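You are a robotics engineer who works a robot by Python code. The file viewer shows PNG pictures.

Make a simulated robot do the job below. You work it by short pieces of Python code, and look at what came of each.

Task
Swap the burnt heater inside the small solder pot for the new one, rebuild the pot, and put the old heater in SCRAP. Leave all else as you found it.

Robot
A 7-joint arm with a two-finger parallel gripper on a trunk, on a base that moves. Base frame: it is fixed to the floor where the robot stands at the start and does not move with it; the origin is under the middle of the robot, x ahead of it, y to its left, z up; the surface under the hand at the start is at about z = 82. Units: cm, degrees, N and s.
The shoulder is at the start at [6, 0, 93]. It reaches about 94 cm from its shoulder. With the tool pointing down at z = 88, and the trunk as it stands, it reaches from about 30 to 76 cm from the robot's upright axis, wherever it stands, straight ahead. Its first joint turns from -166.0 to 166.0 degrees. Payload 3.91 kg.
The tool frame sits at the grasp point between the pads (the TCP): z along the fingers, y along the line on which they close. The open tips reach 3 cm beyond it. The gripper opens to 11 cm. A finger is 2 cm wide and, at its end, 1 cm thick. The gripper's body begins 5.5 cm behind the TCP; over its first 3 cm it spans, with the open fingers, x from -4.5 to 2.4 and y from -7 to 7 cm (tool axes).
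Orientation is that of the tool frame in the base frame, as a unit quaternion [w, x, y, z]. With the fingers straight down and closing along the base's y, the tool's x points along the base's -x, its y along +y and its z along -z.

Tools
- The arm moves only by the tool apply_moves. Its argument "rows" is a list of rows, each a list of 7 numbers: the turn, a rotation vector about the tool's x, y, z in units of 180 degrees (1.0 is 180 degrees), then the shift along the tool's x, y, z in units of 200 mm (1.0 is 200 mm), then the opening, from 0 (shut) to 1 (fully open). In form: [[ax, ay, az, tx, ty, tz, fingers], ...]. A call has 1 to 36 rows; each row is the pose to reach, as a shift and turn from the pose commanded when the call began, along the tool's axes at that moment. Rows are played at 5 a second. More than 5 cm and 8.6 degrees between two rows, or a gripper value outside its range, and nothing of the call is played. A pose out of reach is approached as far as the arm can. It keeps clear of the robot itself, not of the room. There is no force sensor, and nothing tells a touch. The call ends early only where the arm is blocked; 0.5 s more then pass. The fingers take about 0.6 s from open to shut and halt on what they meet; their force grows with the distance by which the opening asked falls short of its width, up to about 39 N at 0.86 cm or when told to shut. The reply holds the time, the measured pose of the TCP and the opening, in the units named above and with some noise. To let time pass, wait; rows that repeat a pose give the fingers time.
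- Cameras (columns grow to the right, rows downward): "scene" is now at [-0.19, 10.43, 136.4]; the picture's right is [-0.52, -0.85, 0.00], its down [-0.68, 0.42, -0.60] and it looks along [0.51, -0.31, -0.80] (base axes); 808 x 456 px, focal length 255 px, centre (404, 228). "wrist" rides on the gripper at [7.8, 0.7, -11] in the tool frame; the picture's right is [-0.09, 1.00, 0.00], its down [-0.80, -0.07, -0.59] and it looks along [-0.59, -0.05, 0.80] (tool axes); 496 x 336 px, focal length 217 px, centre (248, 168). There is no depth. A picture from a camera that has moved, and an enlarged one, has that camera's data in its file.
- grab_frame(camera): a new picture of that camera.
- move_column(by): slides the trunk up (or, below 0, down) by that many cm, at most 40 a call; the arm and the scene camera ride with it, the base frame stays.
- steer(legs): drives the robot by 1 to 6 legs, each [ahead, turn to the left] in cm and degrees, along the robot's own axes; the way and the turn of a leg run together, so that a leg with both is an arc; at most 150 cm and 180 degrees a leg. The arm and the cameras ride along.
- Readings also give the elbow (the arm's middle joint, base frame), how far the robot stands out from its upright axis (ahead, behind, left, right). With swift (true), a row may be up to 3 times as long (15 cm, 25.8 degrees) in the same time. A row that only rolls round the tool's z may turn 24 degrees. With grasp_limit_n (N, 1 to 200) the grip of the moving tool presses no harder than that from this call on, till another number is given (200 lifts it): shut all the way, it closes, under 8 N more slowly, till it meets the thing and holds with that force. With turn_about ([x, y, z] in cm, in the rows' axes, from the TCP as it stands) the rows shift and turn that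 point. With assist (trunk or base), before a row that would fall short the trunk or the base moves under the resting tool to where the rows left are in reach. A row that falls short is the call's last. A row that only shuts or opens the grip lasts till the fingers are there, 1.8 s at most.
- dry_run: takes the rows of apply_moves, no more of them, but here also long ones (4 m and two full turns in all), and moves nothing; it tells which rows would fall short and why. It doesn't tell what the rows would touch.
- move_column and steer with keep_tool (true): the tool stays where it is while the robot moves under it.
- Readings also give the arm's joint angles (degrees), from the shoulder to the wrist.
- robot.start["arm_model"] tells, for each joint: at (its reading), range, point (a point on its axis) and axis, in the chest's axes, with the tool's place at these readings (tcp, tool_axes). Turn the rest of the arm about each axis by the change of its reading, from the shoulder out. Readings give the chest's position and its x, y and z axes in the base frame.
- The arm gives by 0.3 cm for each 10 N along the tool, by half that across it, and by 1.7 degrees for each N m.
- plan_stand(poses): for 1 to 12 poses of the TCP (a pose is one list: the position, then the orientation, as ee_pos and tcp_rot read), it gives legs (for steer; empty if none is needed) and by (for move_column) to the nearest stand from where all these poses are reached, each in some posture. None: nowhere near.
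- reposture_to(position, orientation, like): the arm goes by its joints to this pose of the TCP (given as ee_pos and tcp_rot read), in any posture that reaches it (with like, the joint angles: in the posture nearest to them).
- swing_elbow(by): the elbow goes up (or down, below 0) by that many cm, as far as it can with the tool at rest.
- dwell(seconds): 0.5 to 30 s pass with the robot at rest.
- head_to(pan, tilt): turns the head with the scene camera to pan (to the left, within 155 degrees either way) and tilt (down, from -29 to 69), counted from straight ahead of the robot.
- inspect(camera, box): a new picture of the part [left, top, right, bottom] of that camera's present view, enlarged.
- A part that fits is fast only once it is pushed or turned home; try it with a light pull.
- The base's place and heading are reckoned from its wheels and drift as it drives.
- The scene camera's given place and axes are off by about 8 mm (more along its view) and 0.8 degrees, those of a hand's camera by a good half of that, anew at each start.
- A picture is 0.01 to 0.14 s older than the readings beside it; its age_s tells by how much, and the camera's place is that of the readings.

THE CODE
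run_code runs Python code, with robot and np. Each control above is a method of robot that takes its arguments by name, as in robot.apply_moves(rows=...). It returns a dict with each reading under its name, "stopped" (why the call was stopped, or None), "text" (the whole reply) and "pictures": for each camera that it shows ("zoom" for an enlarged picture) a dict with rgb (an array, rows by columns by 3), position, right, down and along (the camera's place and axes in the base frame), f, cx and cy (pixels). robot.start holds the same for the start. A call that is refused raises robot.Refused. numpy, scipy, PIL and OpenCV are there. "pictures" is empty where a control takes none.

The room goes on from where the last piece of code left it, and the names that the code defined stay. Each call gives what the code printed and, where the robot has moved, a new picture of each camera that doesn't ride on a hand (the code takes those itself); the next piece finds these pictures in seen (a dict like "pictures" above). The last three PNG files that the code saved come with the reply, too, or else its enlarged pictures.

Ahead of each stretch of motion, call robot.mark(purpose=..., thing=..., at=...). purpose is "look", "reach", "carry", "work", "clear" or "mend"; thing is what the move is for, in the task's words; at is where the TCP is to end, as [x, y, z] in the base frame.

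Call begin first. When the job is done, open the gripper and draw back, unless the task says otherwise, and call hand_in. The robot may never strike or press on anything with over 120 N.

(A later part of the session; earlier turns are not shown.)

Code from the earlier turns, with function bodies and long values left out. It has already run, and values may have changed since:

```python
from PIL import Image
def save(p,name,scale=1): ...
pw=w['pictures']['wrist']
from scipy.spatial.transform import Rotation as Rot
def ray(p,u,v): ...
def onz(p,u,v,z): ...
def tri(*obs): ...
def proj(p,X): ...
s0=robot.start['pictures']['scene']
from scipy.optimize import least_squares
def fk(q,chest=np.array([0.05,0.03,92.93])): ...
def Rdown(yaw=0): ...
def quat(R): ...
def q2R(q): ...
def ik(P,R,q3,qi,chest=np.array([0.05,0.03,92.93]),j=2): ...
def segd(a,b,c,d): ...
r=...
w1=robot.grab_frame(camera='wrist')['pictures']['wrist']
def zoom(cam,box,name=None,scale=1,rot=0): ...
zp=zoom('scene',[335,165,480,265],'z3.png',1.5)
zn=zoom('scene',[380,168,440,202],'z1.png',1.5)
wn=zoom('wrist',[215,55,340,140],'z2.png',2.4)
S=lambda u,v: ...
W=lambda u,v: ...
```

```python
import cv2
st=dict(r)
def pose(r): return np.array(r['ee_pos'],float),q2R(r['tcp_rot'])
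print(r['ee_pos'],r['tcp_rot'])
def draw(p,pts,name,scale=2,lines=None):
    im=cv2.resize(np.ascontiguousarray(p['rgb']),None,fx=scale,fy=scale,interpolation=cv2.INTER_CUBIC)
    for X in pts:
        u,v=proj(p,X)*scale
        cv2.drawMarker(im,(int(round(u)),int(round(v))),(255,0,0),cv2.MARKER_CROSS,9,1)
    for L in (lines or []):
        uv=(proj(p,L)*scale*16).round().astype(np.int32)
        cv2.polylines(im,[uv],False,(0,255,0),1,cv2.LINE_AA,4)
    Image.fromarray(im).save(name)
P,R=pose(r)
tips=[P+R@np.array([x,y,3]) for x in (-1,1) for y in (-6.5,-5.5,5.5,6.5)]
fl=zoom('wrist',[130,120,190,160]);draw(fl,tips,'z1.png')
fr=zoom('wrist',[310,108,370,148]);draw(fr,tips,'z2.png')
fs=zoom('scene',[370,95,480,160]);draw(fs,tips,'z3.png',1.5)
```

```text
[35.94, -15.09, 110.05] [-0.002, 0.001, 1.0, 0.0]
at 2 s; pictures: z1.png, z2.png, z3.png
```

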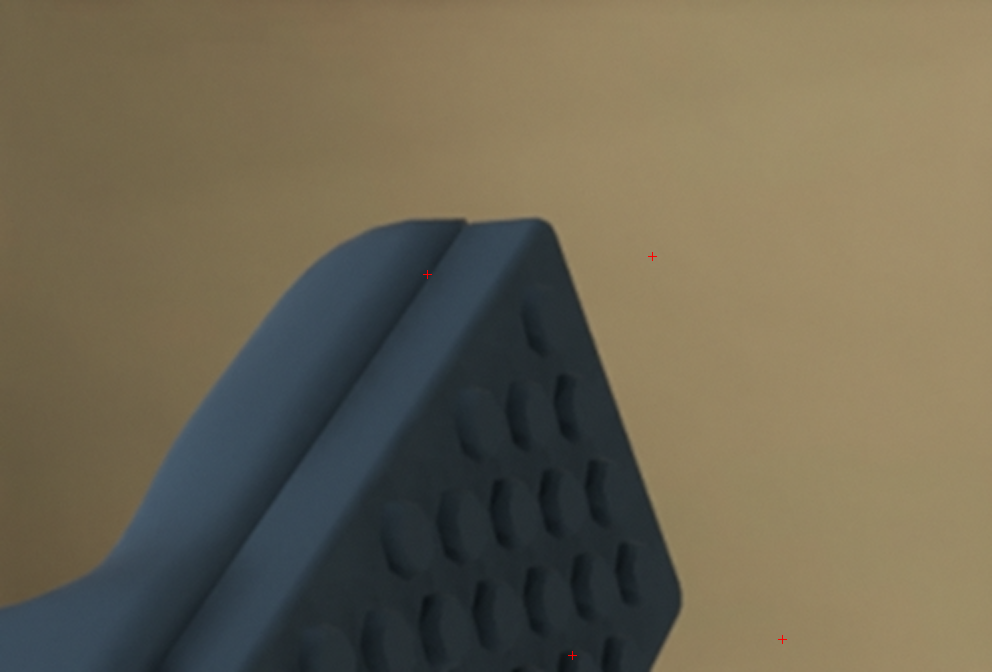

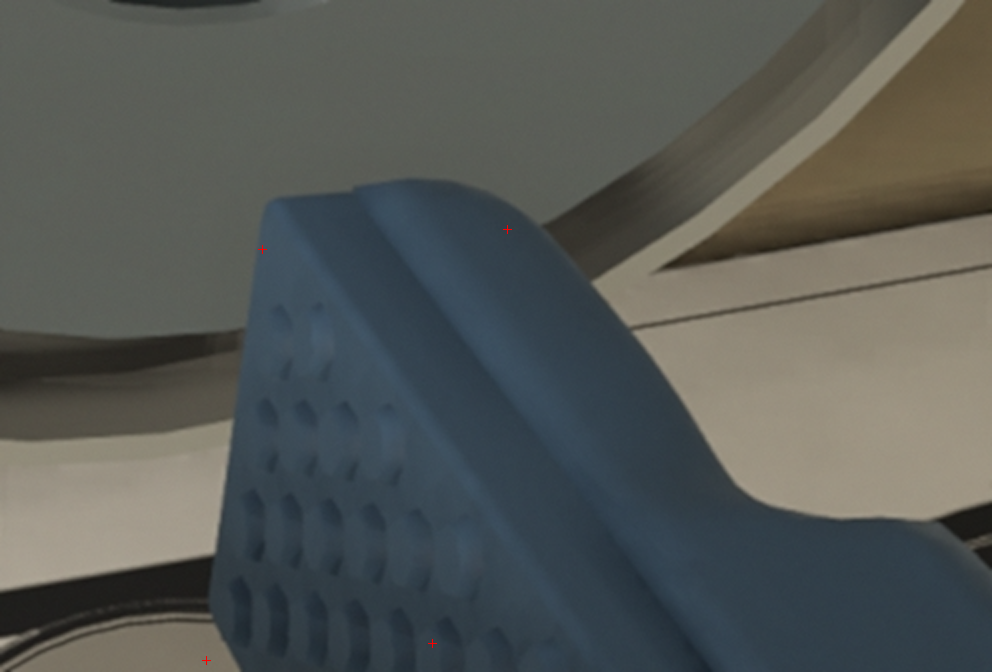

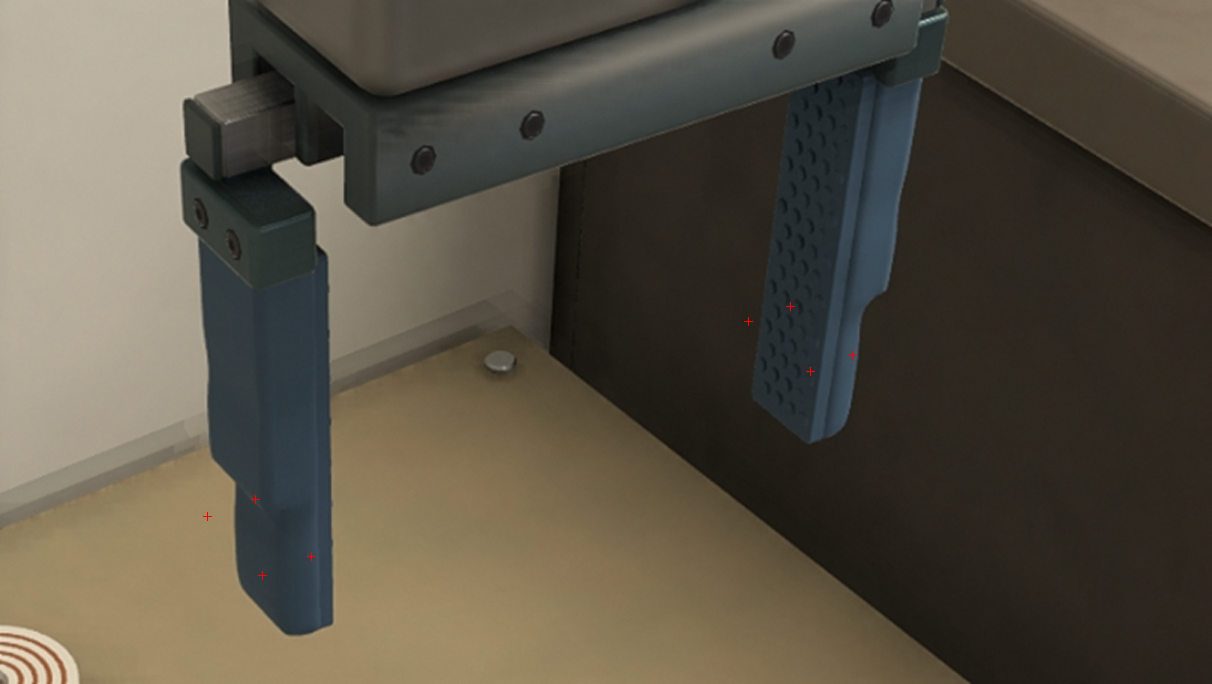

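```python
for i in range(4):
    g=robot.grab_frame(camera='wrist'); p=g['pictures']['wrist']
    print([list(map(float,p[k])) for k in ('position','right','down','along')],p['f'], [k for k in g.keys()])
for i in range(2):
    p=robot.grab_frame(camera='scene')['pictures']['scene']
    print([list(map(float,p[k])) for k in ('position','right','down','along')],p['f'])
wa=zoom('wrist',[70,0,290,125],'z1.png',2.4)
wb=zoom('wrist',[230,100,370,210],'z2.png',2.4)
sb=zoom('scene',[320,140,400,210],'z3.png',1.5)
```

```text
[[28.14, -14.37, 120.94], [0.0886, 0.9961, 0.0008], [0.8024, -0.0719, 0.5925], [0.5902, -0.0518, -0.8055]] 217.3 ['stopped', 'text', 'taken', 'pictures']
[[28.14, -14.37, 120.94], [0.0886, 0.9961, 0.0008], [0.8024, -0.0719, 0.5925], [0.5902, -0.0518, -0.8055]] 217.3 ['stopped', 'text', 'taken', 'pictures']
[[28.14, -14.37, 120.94], [0.0886, 0.9961, 0.0008], [0.8024, -0.0719, 0.5925], [0.5902, -0.0518, -0.8055]] 217.3 ['stopped', 'text', 'taken', 'pictures']
[[28.14, -14.37, 120.94], [0.0886, 0.9961, 0.0008], [0.8024, -0.0719, 0.5925], [0.5902, -0.0518, -0.8055]] 217.3 ['stopped', 'text', 'taken', 'pictures']
[[-0.17, 10.42, 136.36], [-0.5229, -0.8524, 0.0001], [-0.6843, 0.4197, -0.5963], [0.5082, -0.3119, -0.8028]] 255.2
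[[-0.17, 10.42, 136.36], [-0.5229, -0.8524, 0.0001], [-0.6843, 0.4197, -0.5963], [0.5082, -0.3119, -0.8028]] 255.2
at 2 s; pictures: z1.png, z2.png, z3.png
```

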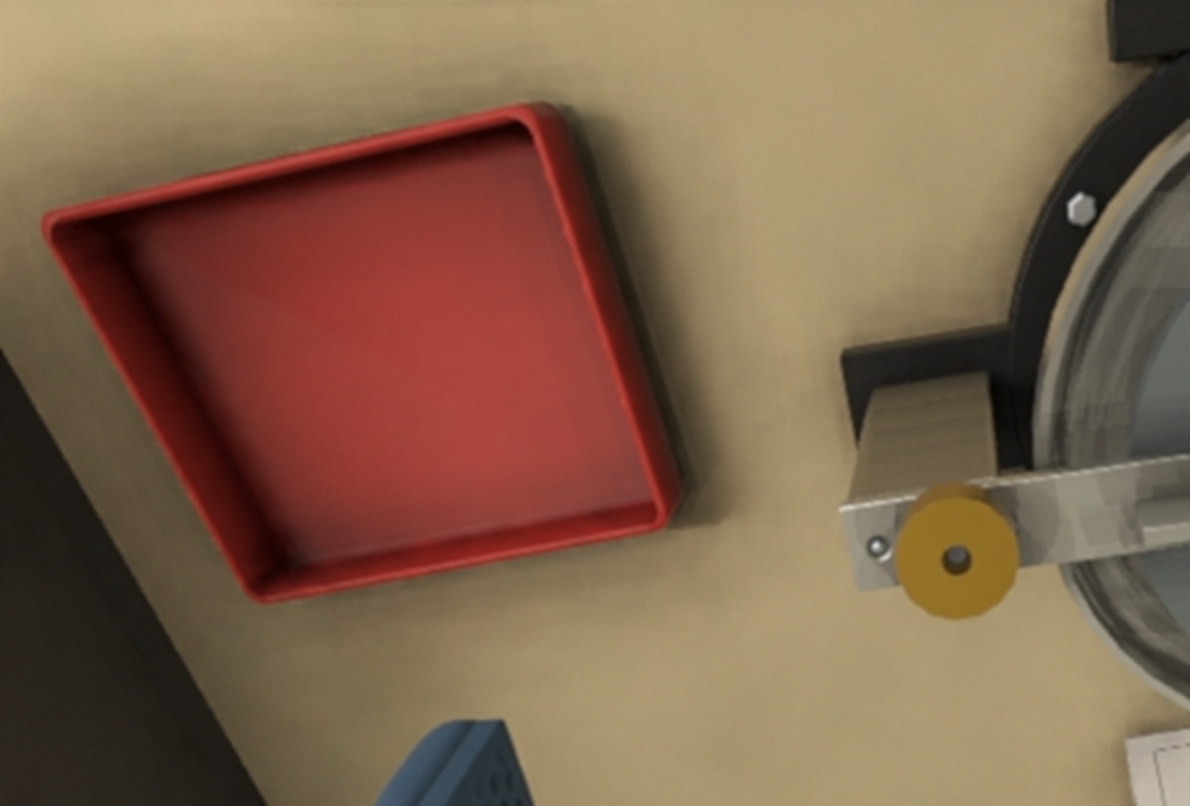

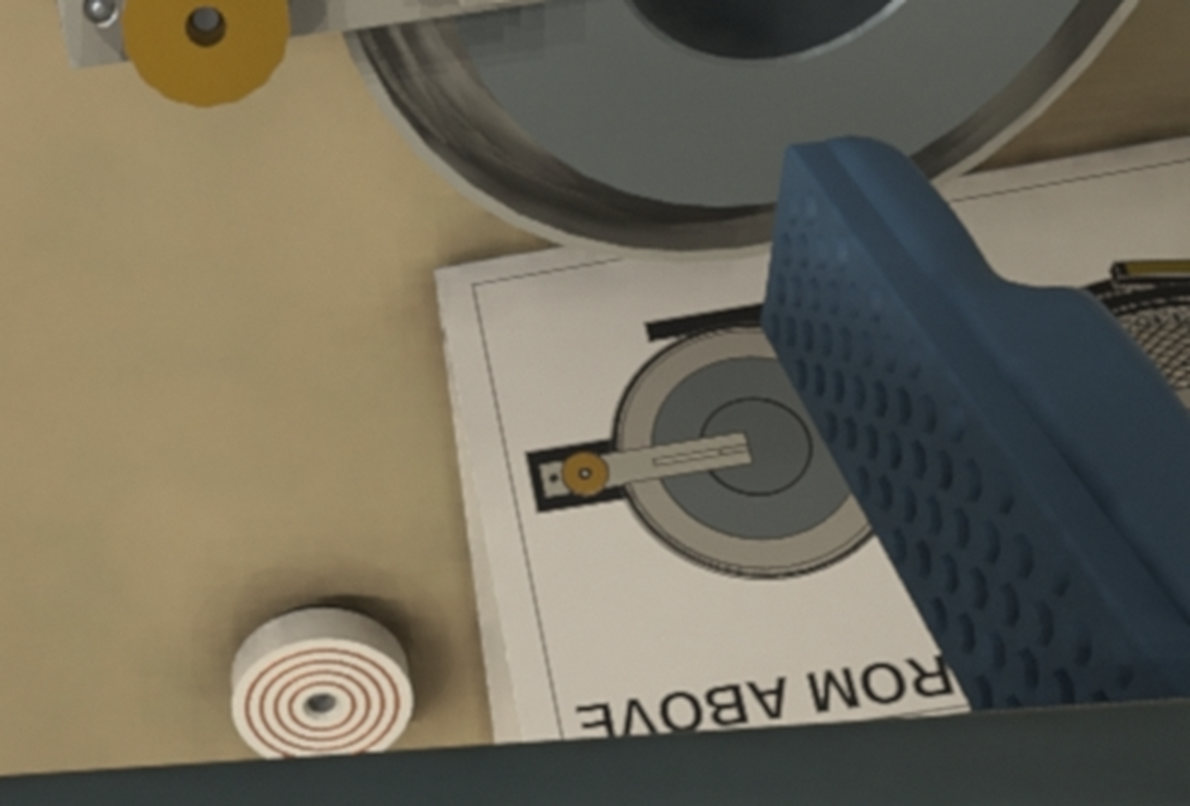

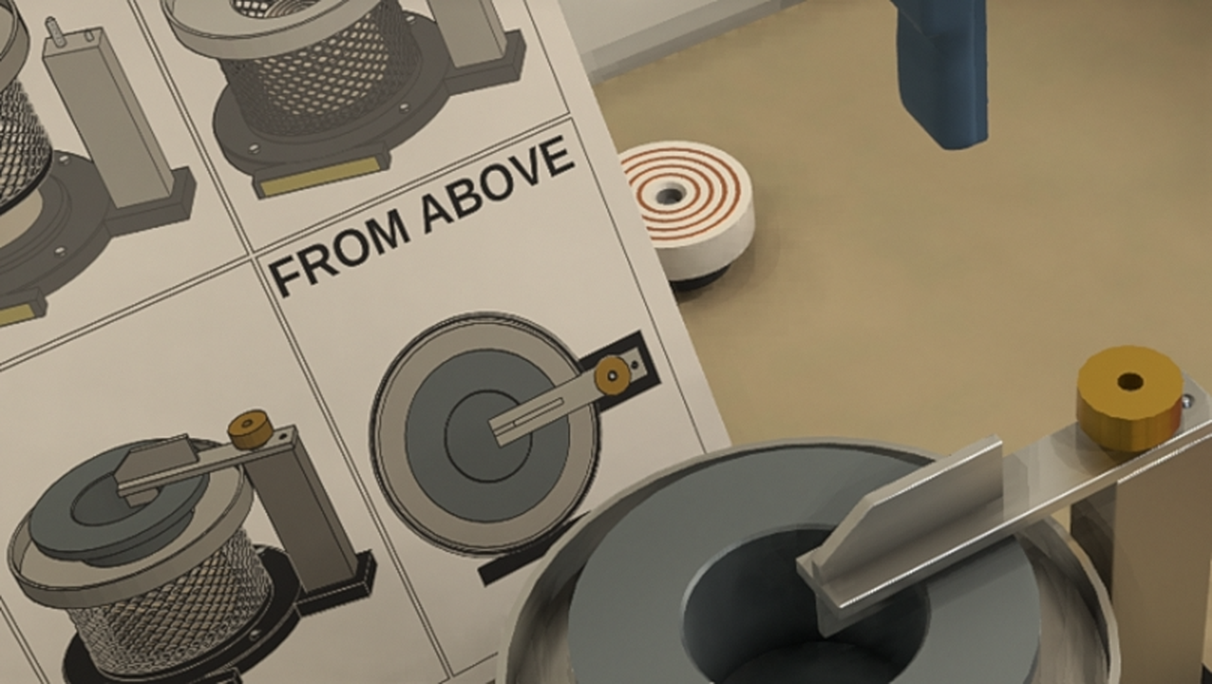

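```python
zz=zoom('scene',[215,195,315,260],'z1.png',1.5)
wc=zoom('wrist',[370,95,496,180],'z2.png',2.4)
save(pw,'z3.png',2.4)
```

```text
at 2 s; pictures: z1.png, z2.png, z3.png
```

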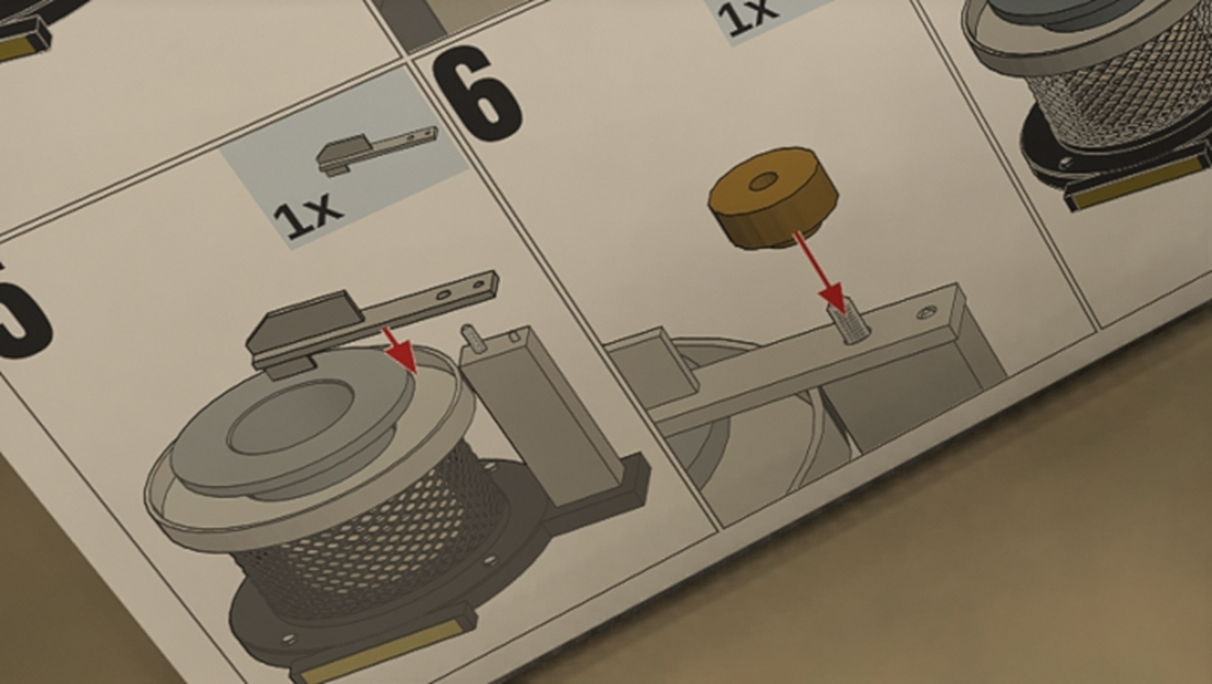

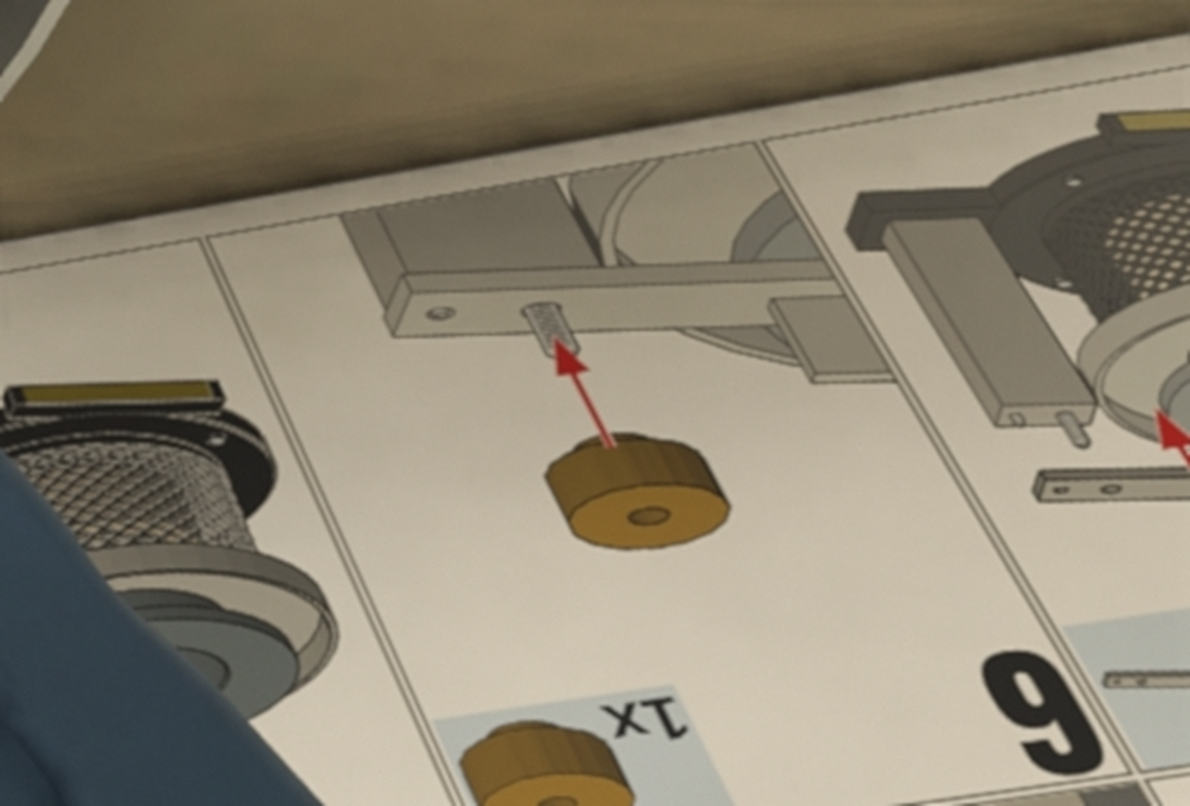

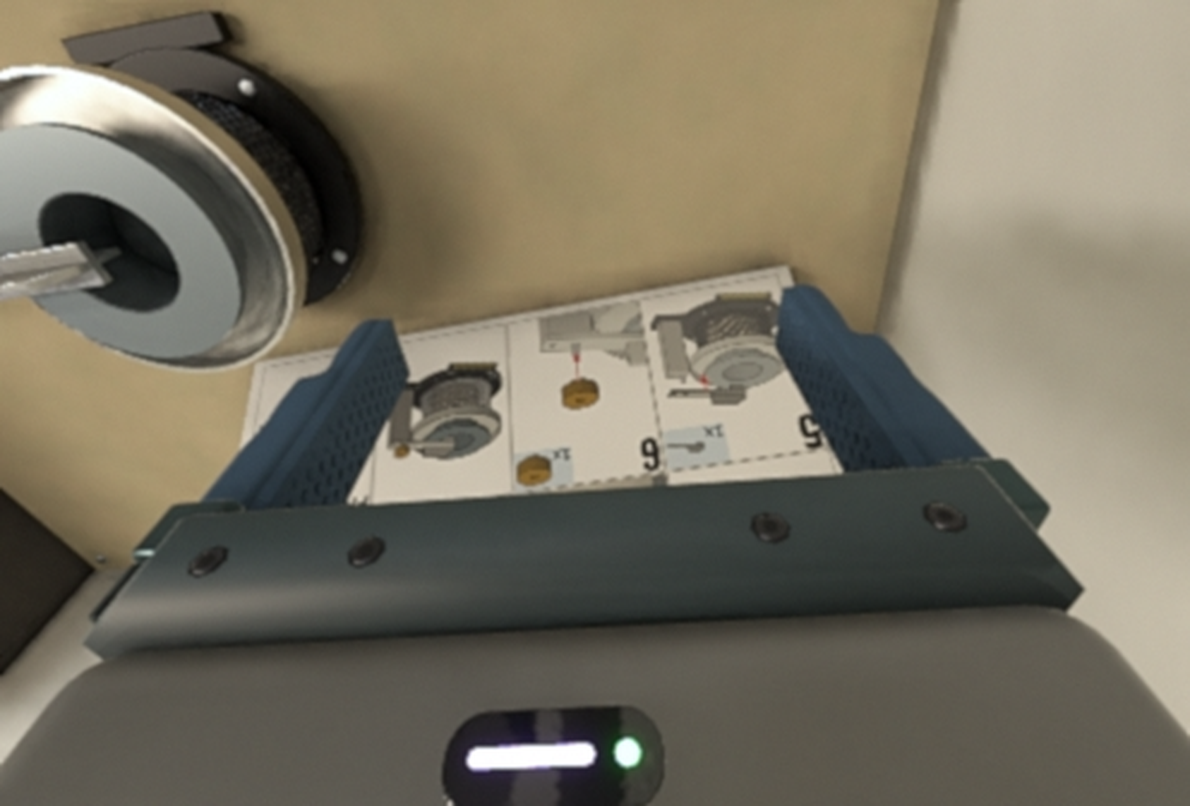

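```python
OBS=[]  # name, cam, view, pic, u, v, sigma(rad)
VIEW={'v0':pose(robot.start),'v1':pose(r)}
def add(name,cam,view,p,u,v,sc,sig=1.5):
    OBS.append((name,cam,view,{k:(np.array(p[k],float) if k!='rgb' else None) for k in p},(u+.5)/sc-.0,(v+.5)/sc-.0,max(sig/sc/p['f'],0.0004)))
for n,(u,v) in dict(nut=(680,222),dowel=(796,262),armNR=(880,287),finR=(416,346),finL=(148,478)).items(): add(n,'s','v1',zn,u,v,1.5,3)
for n,(u,v) in dict(nut=(305,461),dowel=(166,437),armNR=(103,371),finR=(635,408),finL=(953,364),armNL=(1050,226),foot=(103,103)).items(): add(n,'w','v1',wn,u,v,2.4,3)
for n,(u,v) in dict(armNL=(445,253),foot=(724,322),bolt2=(622,441),bolt1=(411,586)).items(): add(n,'s','v1',zp,u,v,1.5,2)
add('bolt2','w','v1',wa,1081,209,2.4,2)
add('bolt1','w','v0',pw,247,87,2.4,2)
add('heater','w','v1',wb,321,703,2.4,2);add('heater','s','v1',sb,670,193,1.5,2)
add('pNutA','w','v1',wb,585,473,2.4,1.5);add('pNutA','s','v1',sb,612,376,1.5,1.5)
add('pFootA','w','v1',wb,537,512,2.4,2);add('pFootA','s','v1',sb,641,331,1.5,2)
add('shBR','w','v1',wb,436,270,2.4,3);add('shBR','w','v0',pw,255,364,2.4,3)
add('pNut6','w','v1',wc,648,516,2.4,2);add('pNut6','s','v1',zz,763,181,1.5,2);add('pNut6','w','v0',pw,580,399,2.4,3)
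add('pHole6','w','v1',wc,441,313,2.4,2);add('pHole6','s','v1',zz,926,313,1.5,2)
add('pL56','w','v1',wc,760,142,2.4,2);add('pL56','s','v1',zz,720,529,1.5,2);add('pL56','w','v0',pw,641,301,2.4,3)
add('pL67','w','v1',wc,205,238,2.4,2);add('pL67','s','v1',zz,1099,329,1.5,2);add('pL67','w','v0',pw,507,324,2.4,3)
add('pC6','w','v1',wc,1134,776,2.4,2);add('pC6','s','v1',zz,408,59,1.5,2)
add('peg','w','v0',pw,100,560,2.4,3);add('peg','s','v1',fs,500,362,1.5,3)
add('shBL','w','v0',pw,788,266,2.4,3);add('shBL','s','v0',s0,234,270.5,1,1)
# tool-frame points
for n,(u,v) in {'T-+':(548,214),'T--':(686,604)}.items(): add(n,'w','v1',fl,u,v,2,6)
for n,(u,v) in {'T++':(268,196),'T+-':(208,612)}.items(): add(n,'w','v1',fr,u,v,2,6)
for n,(u,v) in {'T--':(751,399),'T-+':(810,445),'T++':(333,626),'Ta':(881,12),'Tb':(784,44),'Tc':(532,124),'Td':(424,160)}.items(): add(n,'s','v1',fs,u,v,1.5,3)
for n,(u,v) in {'Ta':(208,560),'Tb':(366,551),'Tc':(770,527),'Td':(945,516)}.items(): add(n,'w','v1',pw if False else w1,u,v,2.4,2)
CAL={'s':np.zeros(6),'w':np.zeros(6)}
def corr(p,cam,c=None,dv=None):
    c=CAL[cam] if c is None else c
    A=np.array([p['right'],p['down'],p['along']],float).T
    A2=A@Rot.from_rotvec(c[3:]).as_matrix()
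    o=np.array(p['position'],float)+A@c[:3]
    if dv is not None:
        o=o+dv[:3];A2=Rot.from_rotvec(dv[3:]).as_matrix()@A2
    q=dict(p);q.update(position=o,right=A2[:,0],down=A2[:,1],along=A2[:,2]);return q
def toolpt(n,t):
    if n in('Ta','Tb','Tc','Td'): return np.array([t[3],{'Ta':-t[5],'Tb':-t[6],'Tc':t[6],'Td':t[5]}[n],t[4]])
    return np.array([t[0]*(1 if n[2]=='+' else -1),t[1]*(1 if n[1]=='+' else -1),t[2]])
PTS={};TT=np.array([1,5.5,3,2,-6.5,5.5,3.3]);DV={}
def ba(verbose=True,same_z=()):
    global TT
    names=sorted({o[0] for o in OBS if o[0][0]!='T'})
    names=[n for n in names if len({(o[1],o[2] if o[1]=='w' else tuple(o[3]['position'].round(0))) for o in OBS if o[0]==n})>1]
    views=sorted({o[2] for o in OBS if o[1]=='w'})
    for n in names:
        if n not in PTS: PTS[n]=tri(*[(corr(o[3],o[1]),o[4],o[5]) for o in OBS if o[0]==n])[0]
    obs=[o for o in OBS if o[0] in names or o[0][0]=='T']
    x0=np.r_[CAL['s'],CAL['w'],TT,np.zeros(6*len(views)),np.concatenate([PTS[n] for n in names])]
    k=19+6*len(views)
    def f(x):
        cs={'s':x[:6],'w':x[6:12]};t=x[12:19];dv=dict(zip(views,x[19:k].reshape(-1,6)));X=dict(zip(names,x[k:].reshape(-1,3)))
        res=[];cache={}
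        for n,cam,view,p,u,v,sg in obs:
            key=(cam,view,n[0]=='T',tuple(p['position']))
            if key not in cache: cache[key]=corr(p,cam,cs[cam],dv[view] if cam=='w' and n[0]!='T' else None)
            q=cache[key]
            Y=VIEW[view][0]+VIEW[view][1]@toolpt(n,t) if n[0]=='T' else X[n]
            d=Y-q['position'];z=d@q['along']
            s=sg if not(n[0]=='T' and cam=='s') else np.hypot(sg,0.001)
            res+=[(d@q['right']/z-(u-p['cx'])/p['f'])/s,(d@q['down']/z-(v-p['cy'])/p['f'])/s]
        pri=np.r_[x[:3]/[.5,.5,.9],x[3:6]/.010,x[6:9]/[.3,.3,.5],x[9:12]/.006,(t[:3]-[1,5.51,3])/[.05,.03,.05]]
        for v in views: pri=np.r_[pri,dv[v][:3]/.04,dv[v][3:]/.0015]
        for a,b in same_z: pri=np.r_[pri,(X[a][2]-X[b][2])/.02]
        return np.r_[res,pri]
    s=least_squares(f,x0,loss='soft_l1',f_scale=2,x_scale='jac')
    x=s.x;CAL['s']=x[:6];CAL['w']=x[6:12];TT=x[12:19]
    DV.update(dict(zip(views,x[19:k].reshape(-1,6))))
    C=np.sqrt(np.diag(np.linalg.pinv(s.jac.T@s.jac)))
    for i,n in enumerate(names): PTS[n]=x[k+3*i:k+3*i+3]
    if verbose:
        for c,i in (('s',0),('w',6)): print(c,CAL[c][:3],np.degrees(CAL[c][3:]),'+-',C[i:i+3],np.degrees(C[i+3:i+6]))
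        print('tool',TT)
        for i,n in enumerate(names): print(n,PTS[n],C[k+3*i:k+3*i+3])
        rr=s.fun[:2*len(obs)].reshape(-1,2)
        print('rms',np.sqrt((rr**2).mean()),[(o[0],o[1],o[2],e.round(1)) for o,e in zip(obs,rr) if np.abs(e).max()>2])
ba(same_z=[('armNR','armNL'),('finR','finL'),('bolt1','bolt2')])
```

```text
s [-0.32 -0.49 -2.71] [-0.07 -0.01 -0.24] +- [0.24 0.27 0.2 ] [0.28 0.24 0.15]
w [0.1  0.03 0.53] [-0.33  0.35  0.06] +- [0.03 0.08 0.09] [0.29 0.12 0.09]
tool [ 0.98  5.53  3.    2.38 -6.35  4.53  2.49]
armNL [35.97 -5.82 94.33] [0.1  0.06 0.13]
armNR [ 36.7  -17.53  94.33] [0.1  0.07 0.13]
bolt1 [31.03 -0.97 83.53] [0.15 0.1  0.18]
bolt2 [ 32.61 -11.19  83.53] [0.14 0.08 0.18]
dowel [ 37.6  -16.86  94.34] [0.11 0.07 0.15]
finL [36.91 -7.34 96.15] [0.09 0.05 0.12]
finR [ 37.13 -11.08  96.15] [0.09 0.05 0.12]
foot [ 35.78 -18.24  83.2 ] [0.15 0.1  0.25]
heater [ 63.48 -13.71  84.57] [0.37 0.12 0.37]
nut [ 37.5  -15.04  95.94] [0.1  0.06 0.14]
pC6 [53.01 21.64 94.43] [0.16 0.15 0.19]
pFootA [53.09 -8.13 88.96] [0.2  0.08 0.23]
pHole6 [48.49 14.47 85.29] [0.17 0.13 0.2 ]
pL56 [46.53 20.95 83.15] [0.18 0.14 0.21]
pL67 [47.58 10.93 83.22] [0.17 0.11 0.2 ]
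pNut6 [50.63 16.36 89.38] [0.16 0.12 0.19]
pNutA [52.54 -6.83 88.22] [0.18 0.08 0.21]
peg [ 71.84 -38.09  83.16] [0.75 0.63 0.59]
shBL [45.14 31.82 82.15] [0.66 0.44 1.1 ]
shBR [49.46 -9.91 82.84] [0.23 0.11 0.33]
rms 0.23656338622328207 []
at 2 s; pictures: none, as the robot has not moved
```

```python
from scipy.ndimage import map_coordinates,gaussian_filter
def C(p,cam,view=None): return corr(p,cam,None,DV.get(view) if cam=='w' else None)
def circ(c,r,n=90,a0=0,a1=360):
    a=np.radians(np.linspace(a0,a1,n));return np.c_[c[0]+r*np.cos(a),c[1]+r*np.sin(a),np.full(n,c[2])]
def fitc(data,x0,fix={}):
    # data: list of (pic,[(u,v)..],scale); x=(cx,cy,z,r)
    def f(x):
        res=[]
        for p,uv,sc in data:
            for u,v in uv:
                X=onz(p,(u+.5)/sc,(v+.5)/sc,x[2]);res.append(np.hypot(*(X[:2]-x[:2]))-x[3])
        return np.r_[res,[(x[i]-val)*30 for i,val in fix.items()]]
    s=least_squares(f,x0,loss='soft_l1',f_scale=.05);return s.x,np.abs(s.fun).max().round(2)
wp=zoom('wrist',[220,0,420,140],'z1.png',2.4)
sp=zoom('scene',[325,178,445,262],'z2.png',1.5)
```

```text
at 2 s; pictures: z1.png, z2.png
```

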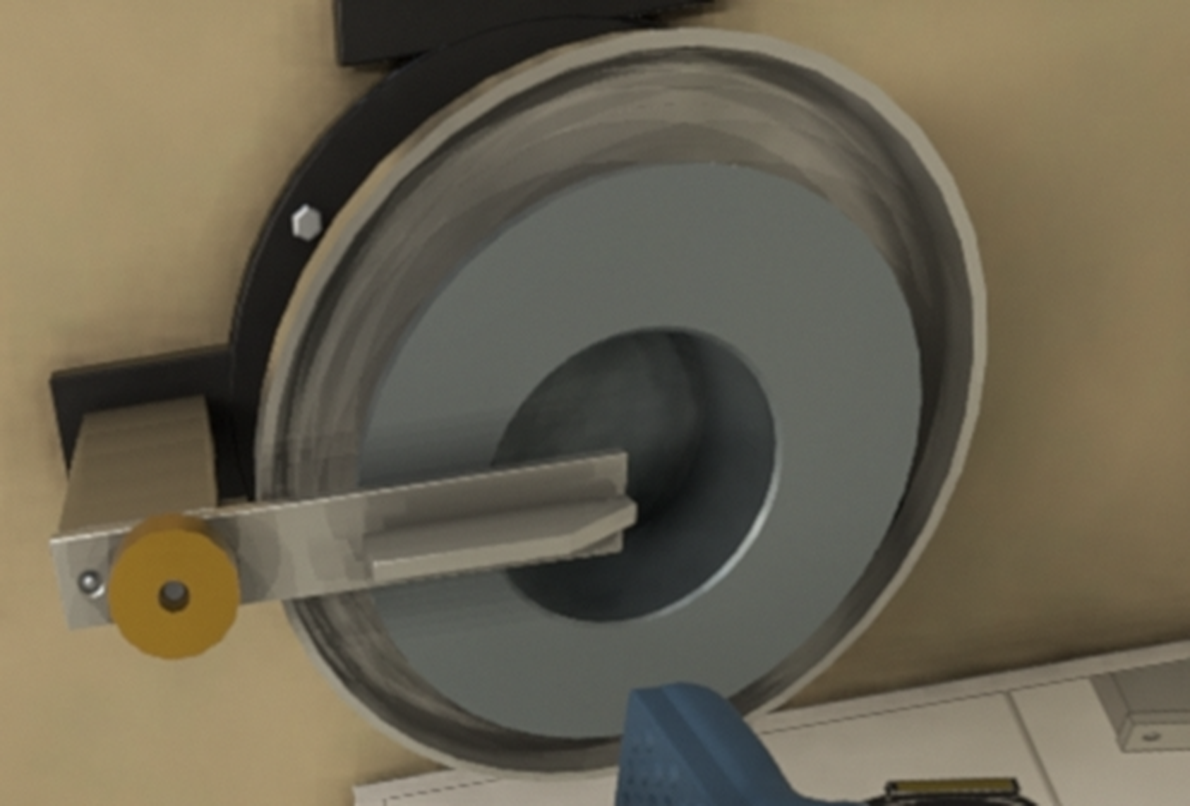

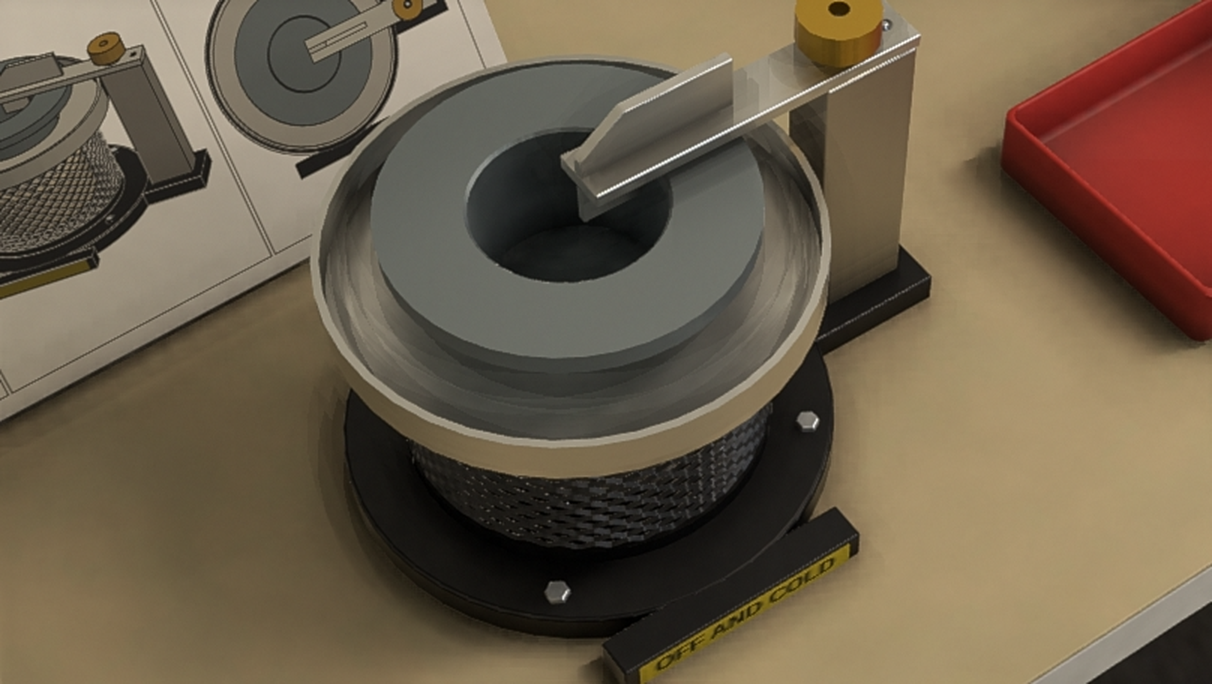

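```python
Wp=C(wp,'w','v1');Sp=C(sp,'s')
print('flange',fitc([(Wp,[(700,164),(921,385),(580,737),(367,420),(480,250),(850,215),(860,590),(420,665)],2.4),(Sp,[(371,215),(764,205),(567,358),(560,63),(430,310),(700,314),(430,105)],1.5)],[36.8,-5.5,93.5,5.5]))
print('bore',fitc([(Wp,[(665,327),(776,440),(610,620),(540,380),(735,553)],2.4),(Sp,[(468,210),(670,205),(568,281),(560,132)],1.5)],[36.8,-5.5,93.5,2.8]))
print('rim outer',fitc([(Wp,[(690,28),(987,310),(530,778),(259,450),(880,95),(900,585),(330,685)],2.4),(Sp,[(311,255),(830,245),(567,447),(560,55),(400,400),(750,388)],1.5)],[36.8,-5.5,92,7.5]))
print('rim inner',fitc([(Wp,[(690,44),(972,310),(530,769),(273,450)],2.4),(Sp,[(320,255),(822,245),(567,437),(560,62)],1.5)],[36.8,-5.5,92,7.5]))
print('base top',fitc([(Wp,[(232,340),(300,165),(480,32)],2.4),(Sp,[(345,425),(575,620),(833,415),(400,555)],1.5)],[36.8,-5.5,83,8],{0:36.85,1:-5.5}))
print('nut',fitc([(C(wn,'w','v1'),[(196,458),(414,455),(305,351),(305,565)],2.4),(C(zn,'s'),[(571,225),(790,222),(680,148),(682,299)],1.5)],[37.5,-15,96,1.4]))
def zat(p,u,v,sc,c,rad):
    # height at which ray meets vertical cylinder (near side)
    o,d=ray(p,(u+.5)/sc,(v+.5)/sc);e=o[:2]-np.array(c[:2]);a=d[:2]@d[:2];b=2*e@d[:2];cc=e@e-rad**2
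    t=(-b-np.sqrt(max(b*b-4*a*cc,0)))/2/a;return o+t*d
print('nut head bottom',zat(C(zn,'s'),680,366,1.5,(37.5,-15.04),1.4))
print('flange bottom',zat(Sp,567,373,1.5,(36.85,-5.5),5.5))
print('rim bottom',zat(Sp,567,478,1.5,(36.85,-5.5),7.5))
print('base bottom',zat(Sp,575,637,1.5,(36.85,-5.5),8.2))
for uv in [(580,548),(580,560)]: print('mesh bottom',onz(Sp,uv[0]/1.5,uv[1]/1.5,83.4))
Wa=C(wa,'w','v1');Zp=C(zp,'s')
for a,b in [((45,222),(1186,190)),((535,108),(962,340)),((665,527),(790,187)),((255,600),(1011,62))]: print('tray',tri((Wa,a[0]/2.4,a[1]/2.4),(Zp,b[0]/1.5,b[1]/1.5)))
S0=C(seen['scene'],'s')
for uv in [(235,397),(520,207),(187,222),(417,127)]: print(uv,onz(S0,*uv,82.2))
```

```text
flange (array([36.89, -5.33, 93.52,  5.76]), np.float64(0.24))
bore (array([36.85, -5.34, 93.4 ,  2.97]), np.float64(0.06))
rim outer (array([36.9 , -5.34, 91.94,  7.73]), np.float64(0.11))
rim inner (array([36.87, -5.33, 91.97,  7.45]), np.float64(0.05))
base top (array([36.85, -5.5 , 82.86,  7.93]), np.float64(0.43))
nut (array([ 37.5 , -15.04,  95.93,   1.33]), np.float64(0.0))
nut head bottom [ 36.31 -14.31  94.9 ]
flange bottom [32.15 -2.64 92.33]
rim bottom [30.47 -1.56 90.02]
base bottom [30.02 -0.96 82.27]
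mesh bottom [32.19 -2.38 83.4 ]
mesh bottom [31.8  -2.17 83.4 ]
tray (array([ 30.39, -38.17,  85.2 ]), [0.04, 0.04])
tray (array([ 29.06, -24.94,  84.82]), [0.04, 0.04])
tray (array([ 39.85, -24.26,  84.46]), [0.0, 0.0])
tray (array([ 41.01, -37.63,  84.56]), [0.11, 0.11])
(235, 397) [17.7  36.36 82.2 ]
(520, 207) [ 23.58 -43.83  82.2 ]
(187, 222) [68.05 40.31 82.2 ]
(417, 127) [ 74.05 -40.51  82.2 ]
at 2 s; pictures: none, as the robot has not moved
```

```python
CMD=dict(P=np.array([36,-15,110.]),yaw=0.,g=11.0)
LAST={}
def mkrows(seq):
    R0=Rdown(CMD['yaw']);rows=[]
    for P,yaw,g in seq:
        t=R0.T@(np.array(P,float)-CMD['P'])/20
        rows.append([0.,0.,float(-(yaw-CMD['yaw'])/180),*map(float,t),float(np.clip(g/11.0,0,1))])
    return rows
def play(seq,quiet=False,**kw):
    out=None
    for i in range(0,len(seq),36):
        s=seq[i:i+36]
        out=robot.apply_moves(rows=mkrows(s),**kw)
        CMD.update(P=np.array(s[-1][0],float),yaw=float(s[-1][1]),g=float(s[-1][2]))
        LAST['r']=out
        if out['stopped']:
            print('STOPPED',out['text']);break
    if not quiet: show(out)
    return out
def yawof(R): return np.degrees(np.arctan2(-R[1,0],-R[0,0]))
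def show(o):
    P,R=pose(o)
    print('t',o['t'],'pos',P,'d',P-CMD['P'],'dyaw %.2f'%((yawof(R)-CMD['yaw']+180)%360-180),'tilt',np.degrees(R[:2,2]),'w',o['gripper_width'],'q',o['joint angles'],'elbow',o['elbow'],'col',o['trunk travel left (down, up)'][0])
def line(P,yaw=None,g=None,v=3.0,w=8.4,n=None,start=None,ease=True):
    P0,y0,g0=start if start else (CMD['P'],CMD['yaw'],CMD['g'])
    P0=np.array(P0,float);P=np.array(P,float);yaw=y0 if yaw is None else yaw;g=g0 if g is None else g
    if n is None: n=int(max(1,np.ceil(np.linalg.norm(P-P0)/v-1e-6),np.ceil(abs(yaw-y0)/w-1e-6)))
    return [(P0+(P-P0)*s,y0+(yaw-y0)*s,g0+(g-g0)*s) for s in np.arange(1,n+1)/n]
def newview(name):
    VIEW[name]=pose(LAST['r'])
    p=robot.grab_frame(camera='wrist')['pictures']['wrist'];return p
seq=line([37.5,-15.04,102],-160,4.5,w=20)
print(robot.dry_run(rows=mkrows(seq))['text'])
robot.mark(purpose='reach',thing='brass nut of the solder pot',at=[37.5,-15.04,97.8])
try: play(seq)
except robot.Refused as ex: print('refused',ex)
w2=newview('v2');save(w2,'w.png',2.4)
```

```text
every row is in reach
refused row 1 steps farther than a row can; nothing moved
Traceback (most recent call last):
  File "code16", line 37, in <module>
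    w2=newview('v2');save(w2,'w.png',2.4)
  File "code16", line 30, in newview
    VIEW[name]=pose(LAST['r'])
                    ~~~~^^^^^
KeyError: 'r'
at 2 s; pictures: scene
```

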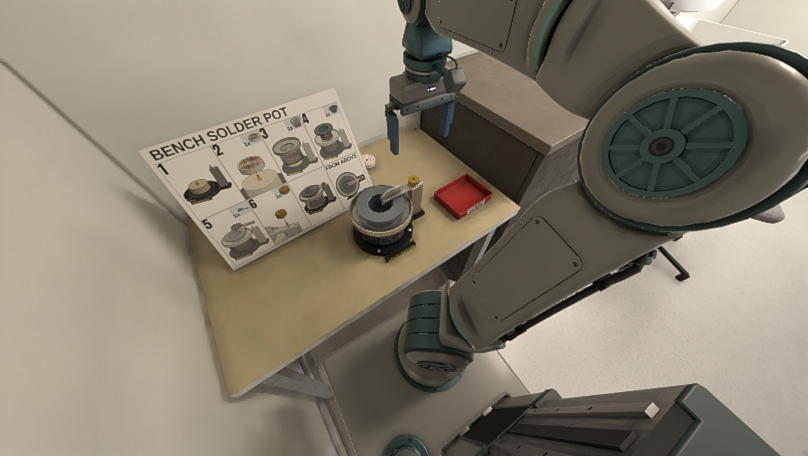

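```python
play(line([37.5,-15.04,102],-160,4.5))
w2=newview('v2');save(w2,'w.png',2.4)
```

```text
t 7.0 pos [ 37.48 -15.05 102.06] d [-0.02 -0.01  0.06] dyaw 0.04 tilt [ 0.17 -0.32] w 4.5 q [-18.7, -6.3, -40.8, 115.1, -4.5, 69.5, 139.7] elbow [5.7, -3.06, 130.91] col -37.5
at 7 s; pictures: scene, w.png
```

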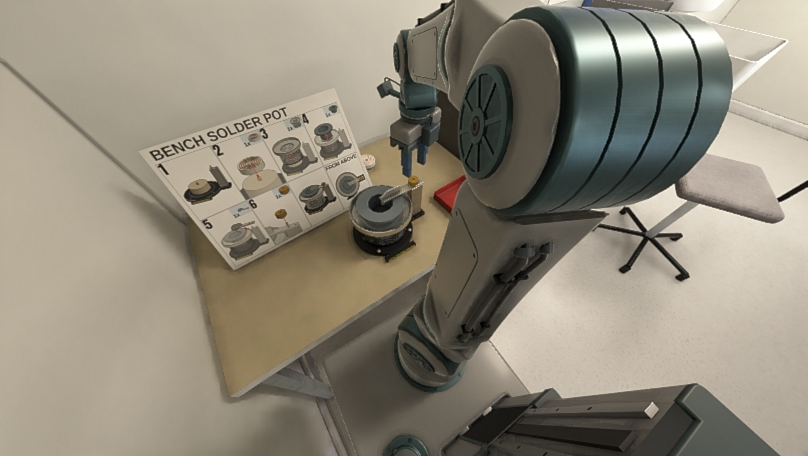

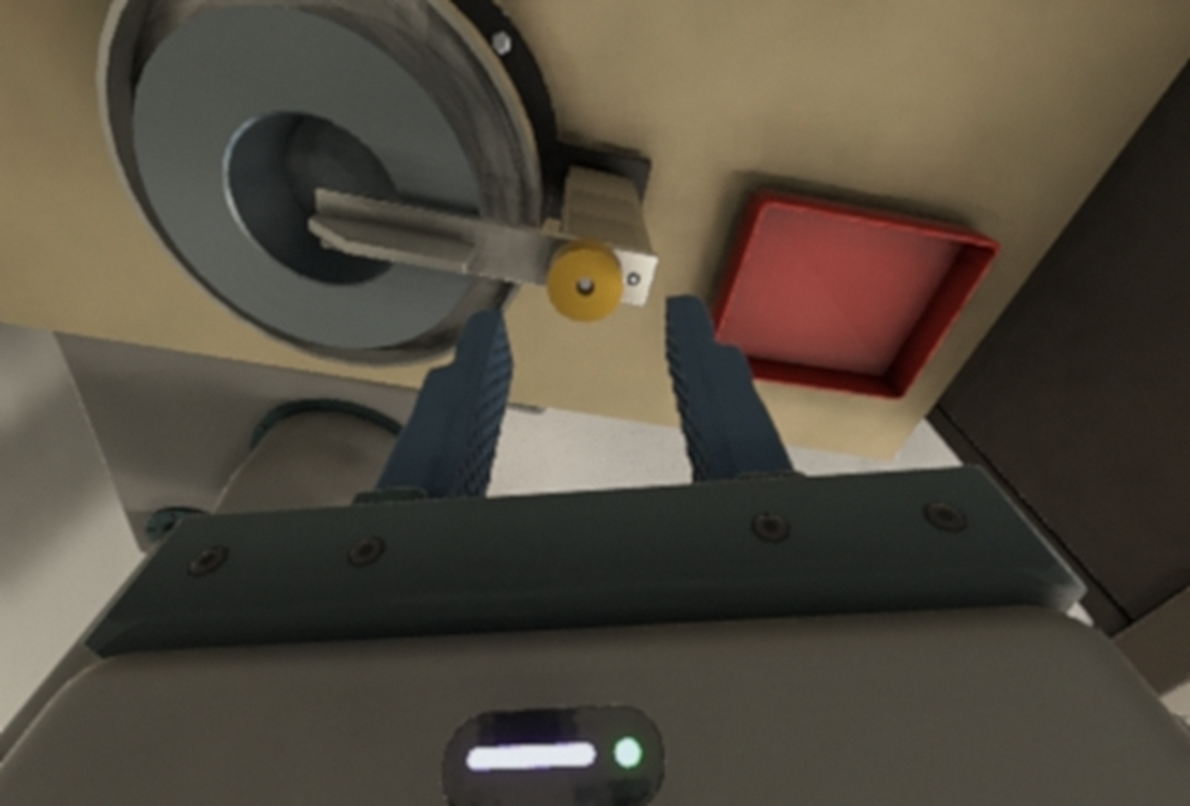

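```python
a2=zoom('wrist',[190,60,310,145],'z1.png',2.4)
b2=zoom('wrist',[100,0,240,125],'z2.png',2.4)
s2=zoom('scene',[380,140,450,200],'z3.png',1.5)
A2=C(a2,'w');B2=C(b2,'w')
for n in ['nut','dowel','armNR','armNL','finR','finL']: print(n,proj(A2,PTS[n])*2.4,proj(B2,PTS[n])*2.4)
```

```text
nut [563.98 555.87] [1090.15  765.14]
dowel [753.76 522.19] [1219.19  742.24]
armNR [790.94 623.87] [1244.47  811.38]
armNL [-478.56  388.39] [381.24 651.26]
finR [ 92.27 492.63] [769.39 722.14]
finL [-375.05  403.45] [451.62 661.5 ]
at 7 s; pictures: z1.png, z2.png, z3.png
```

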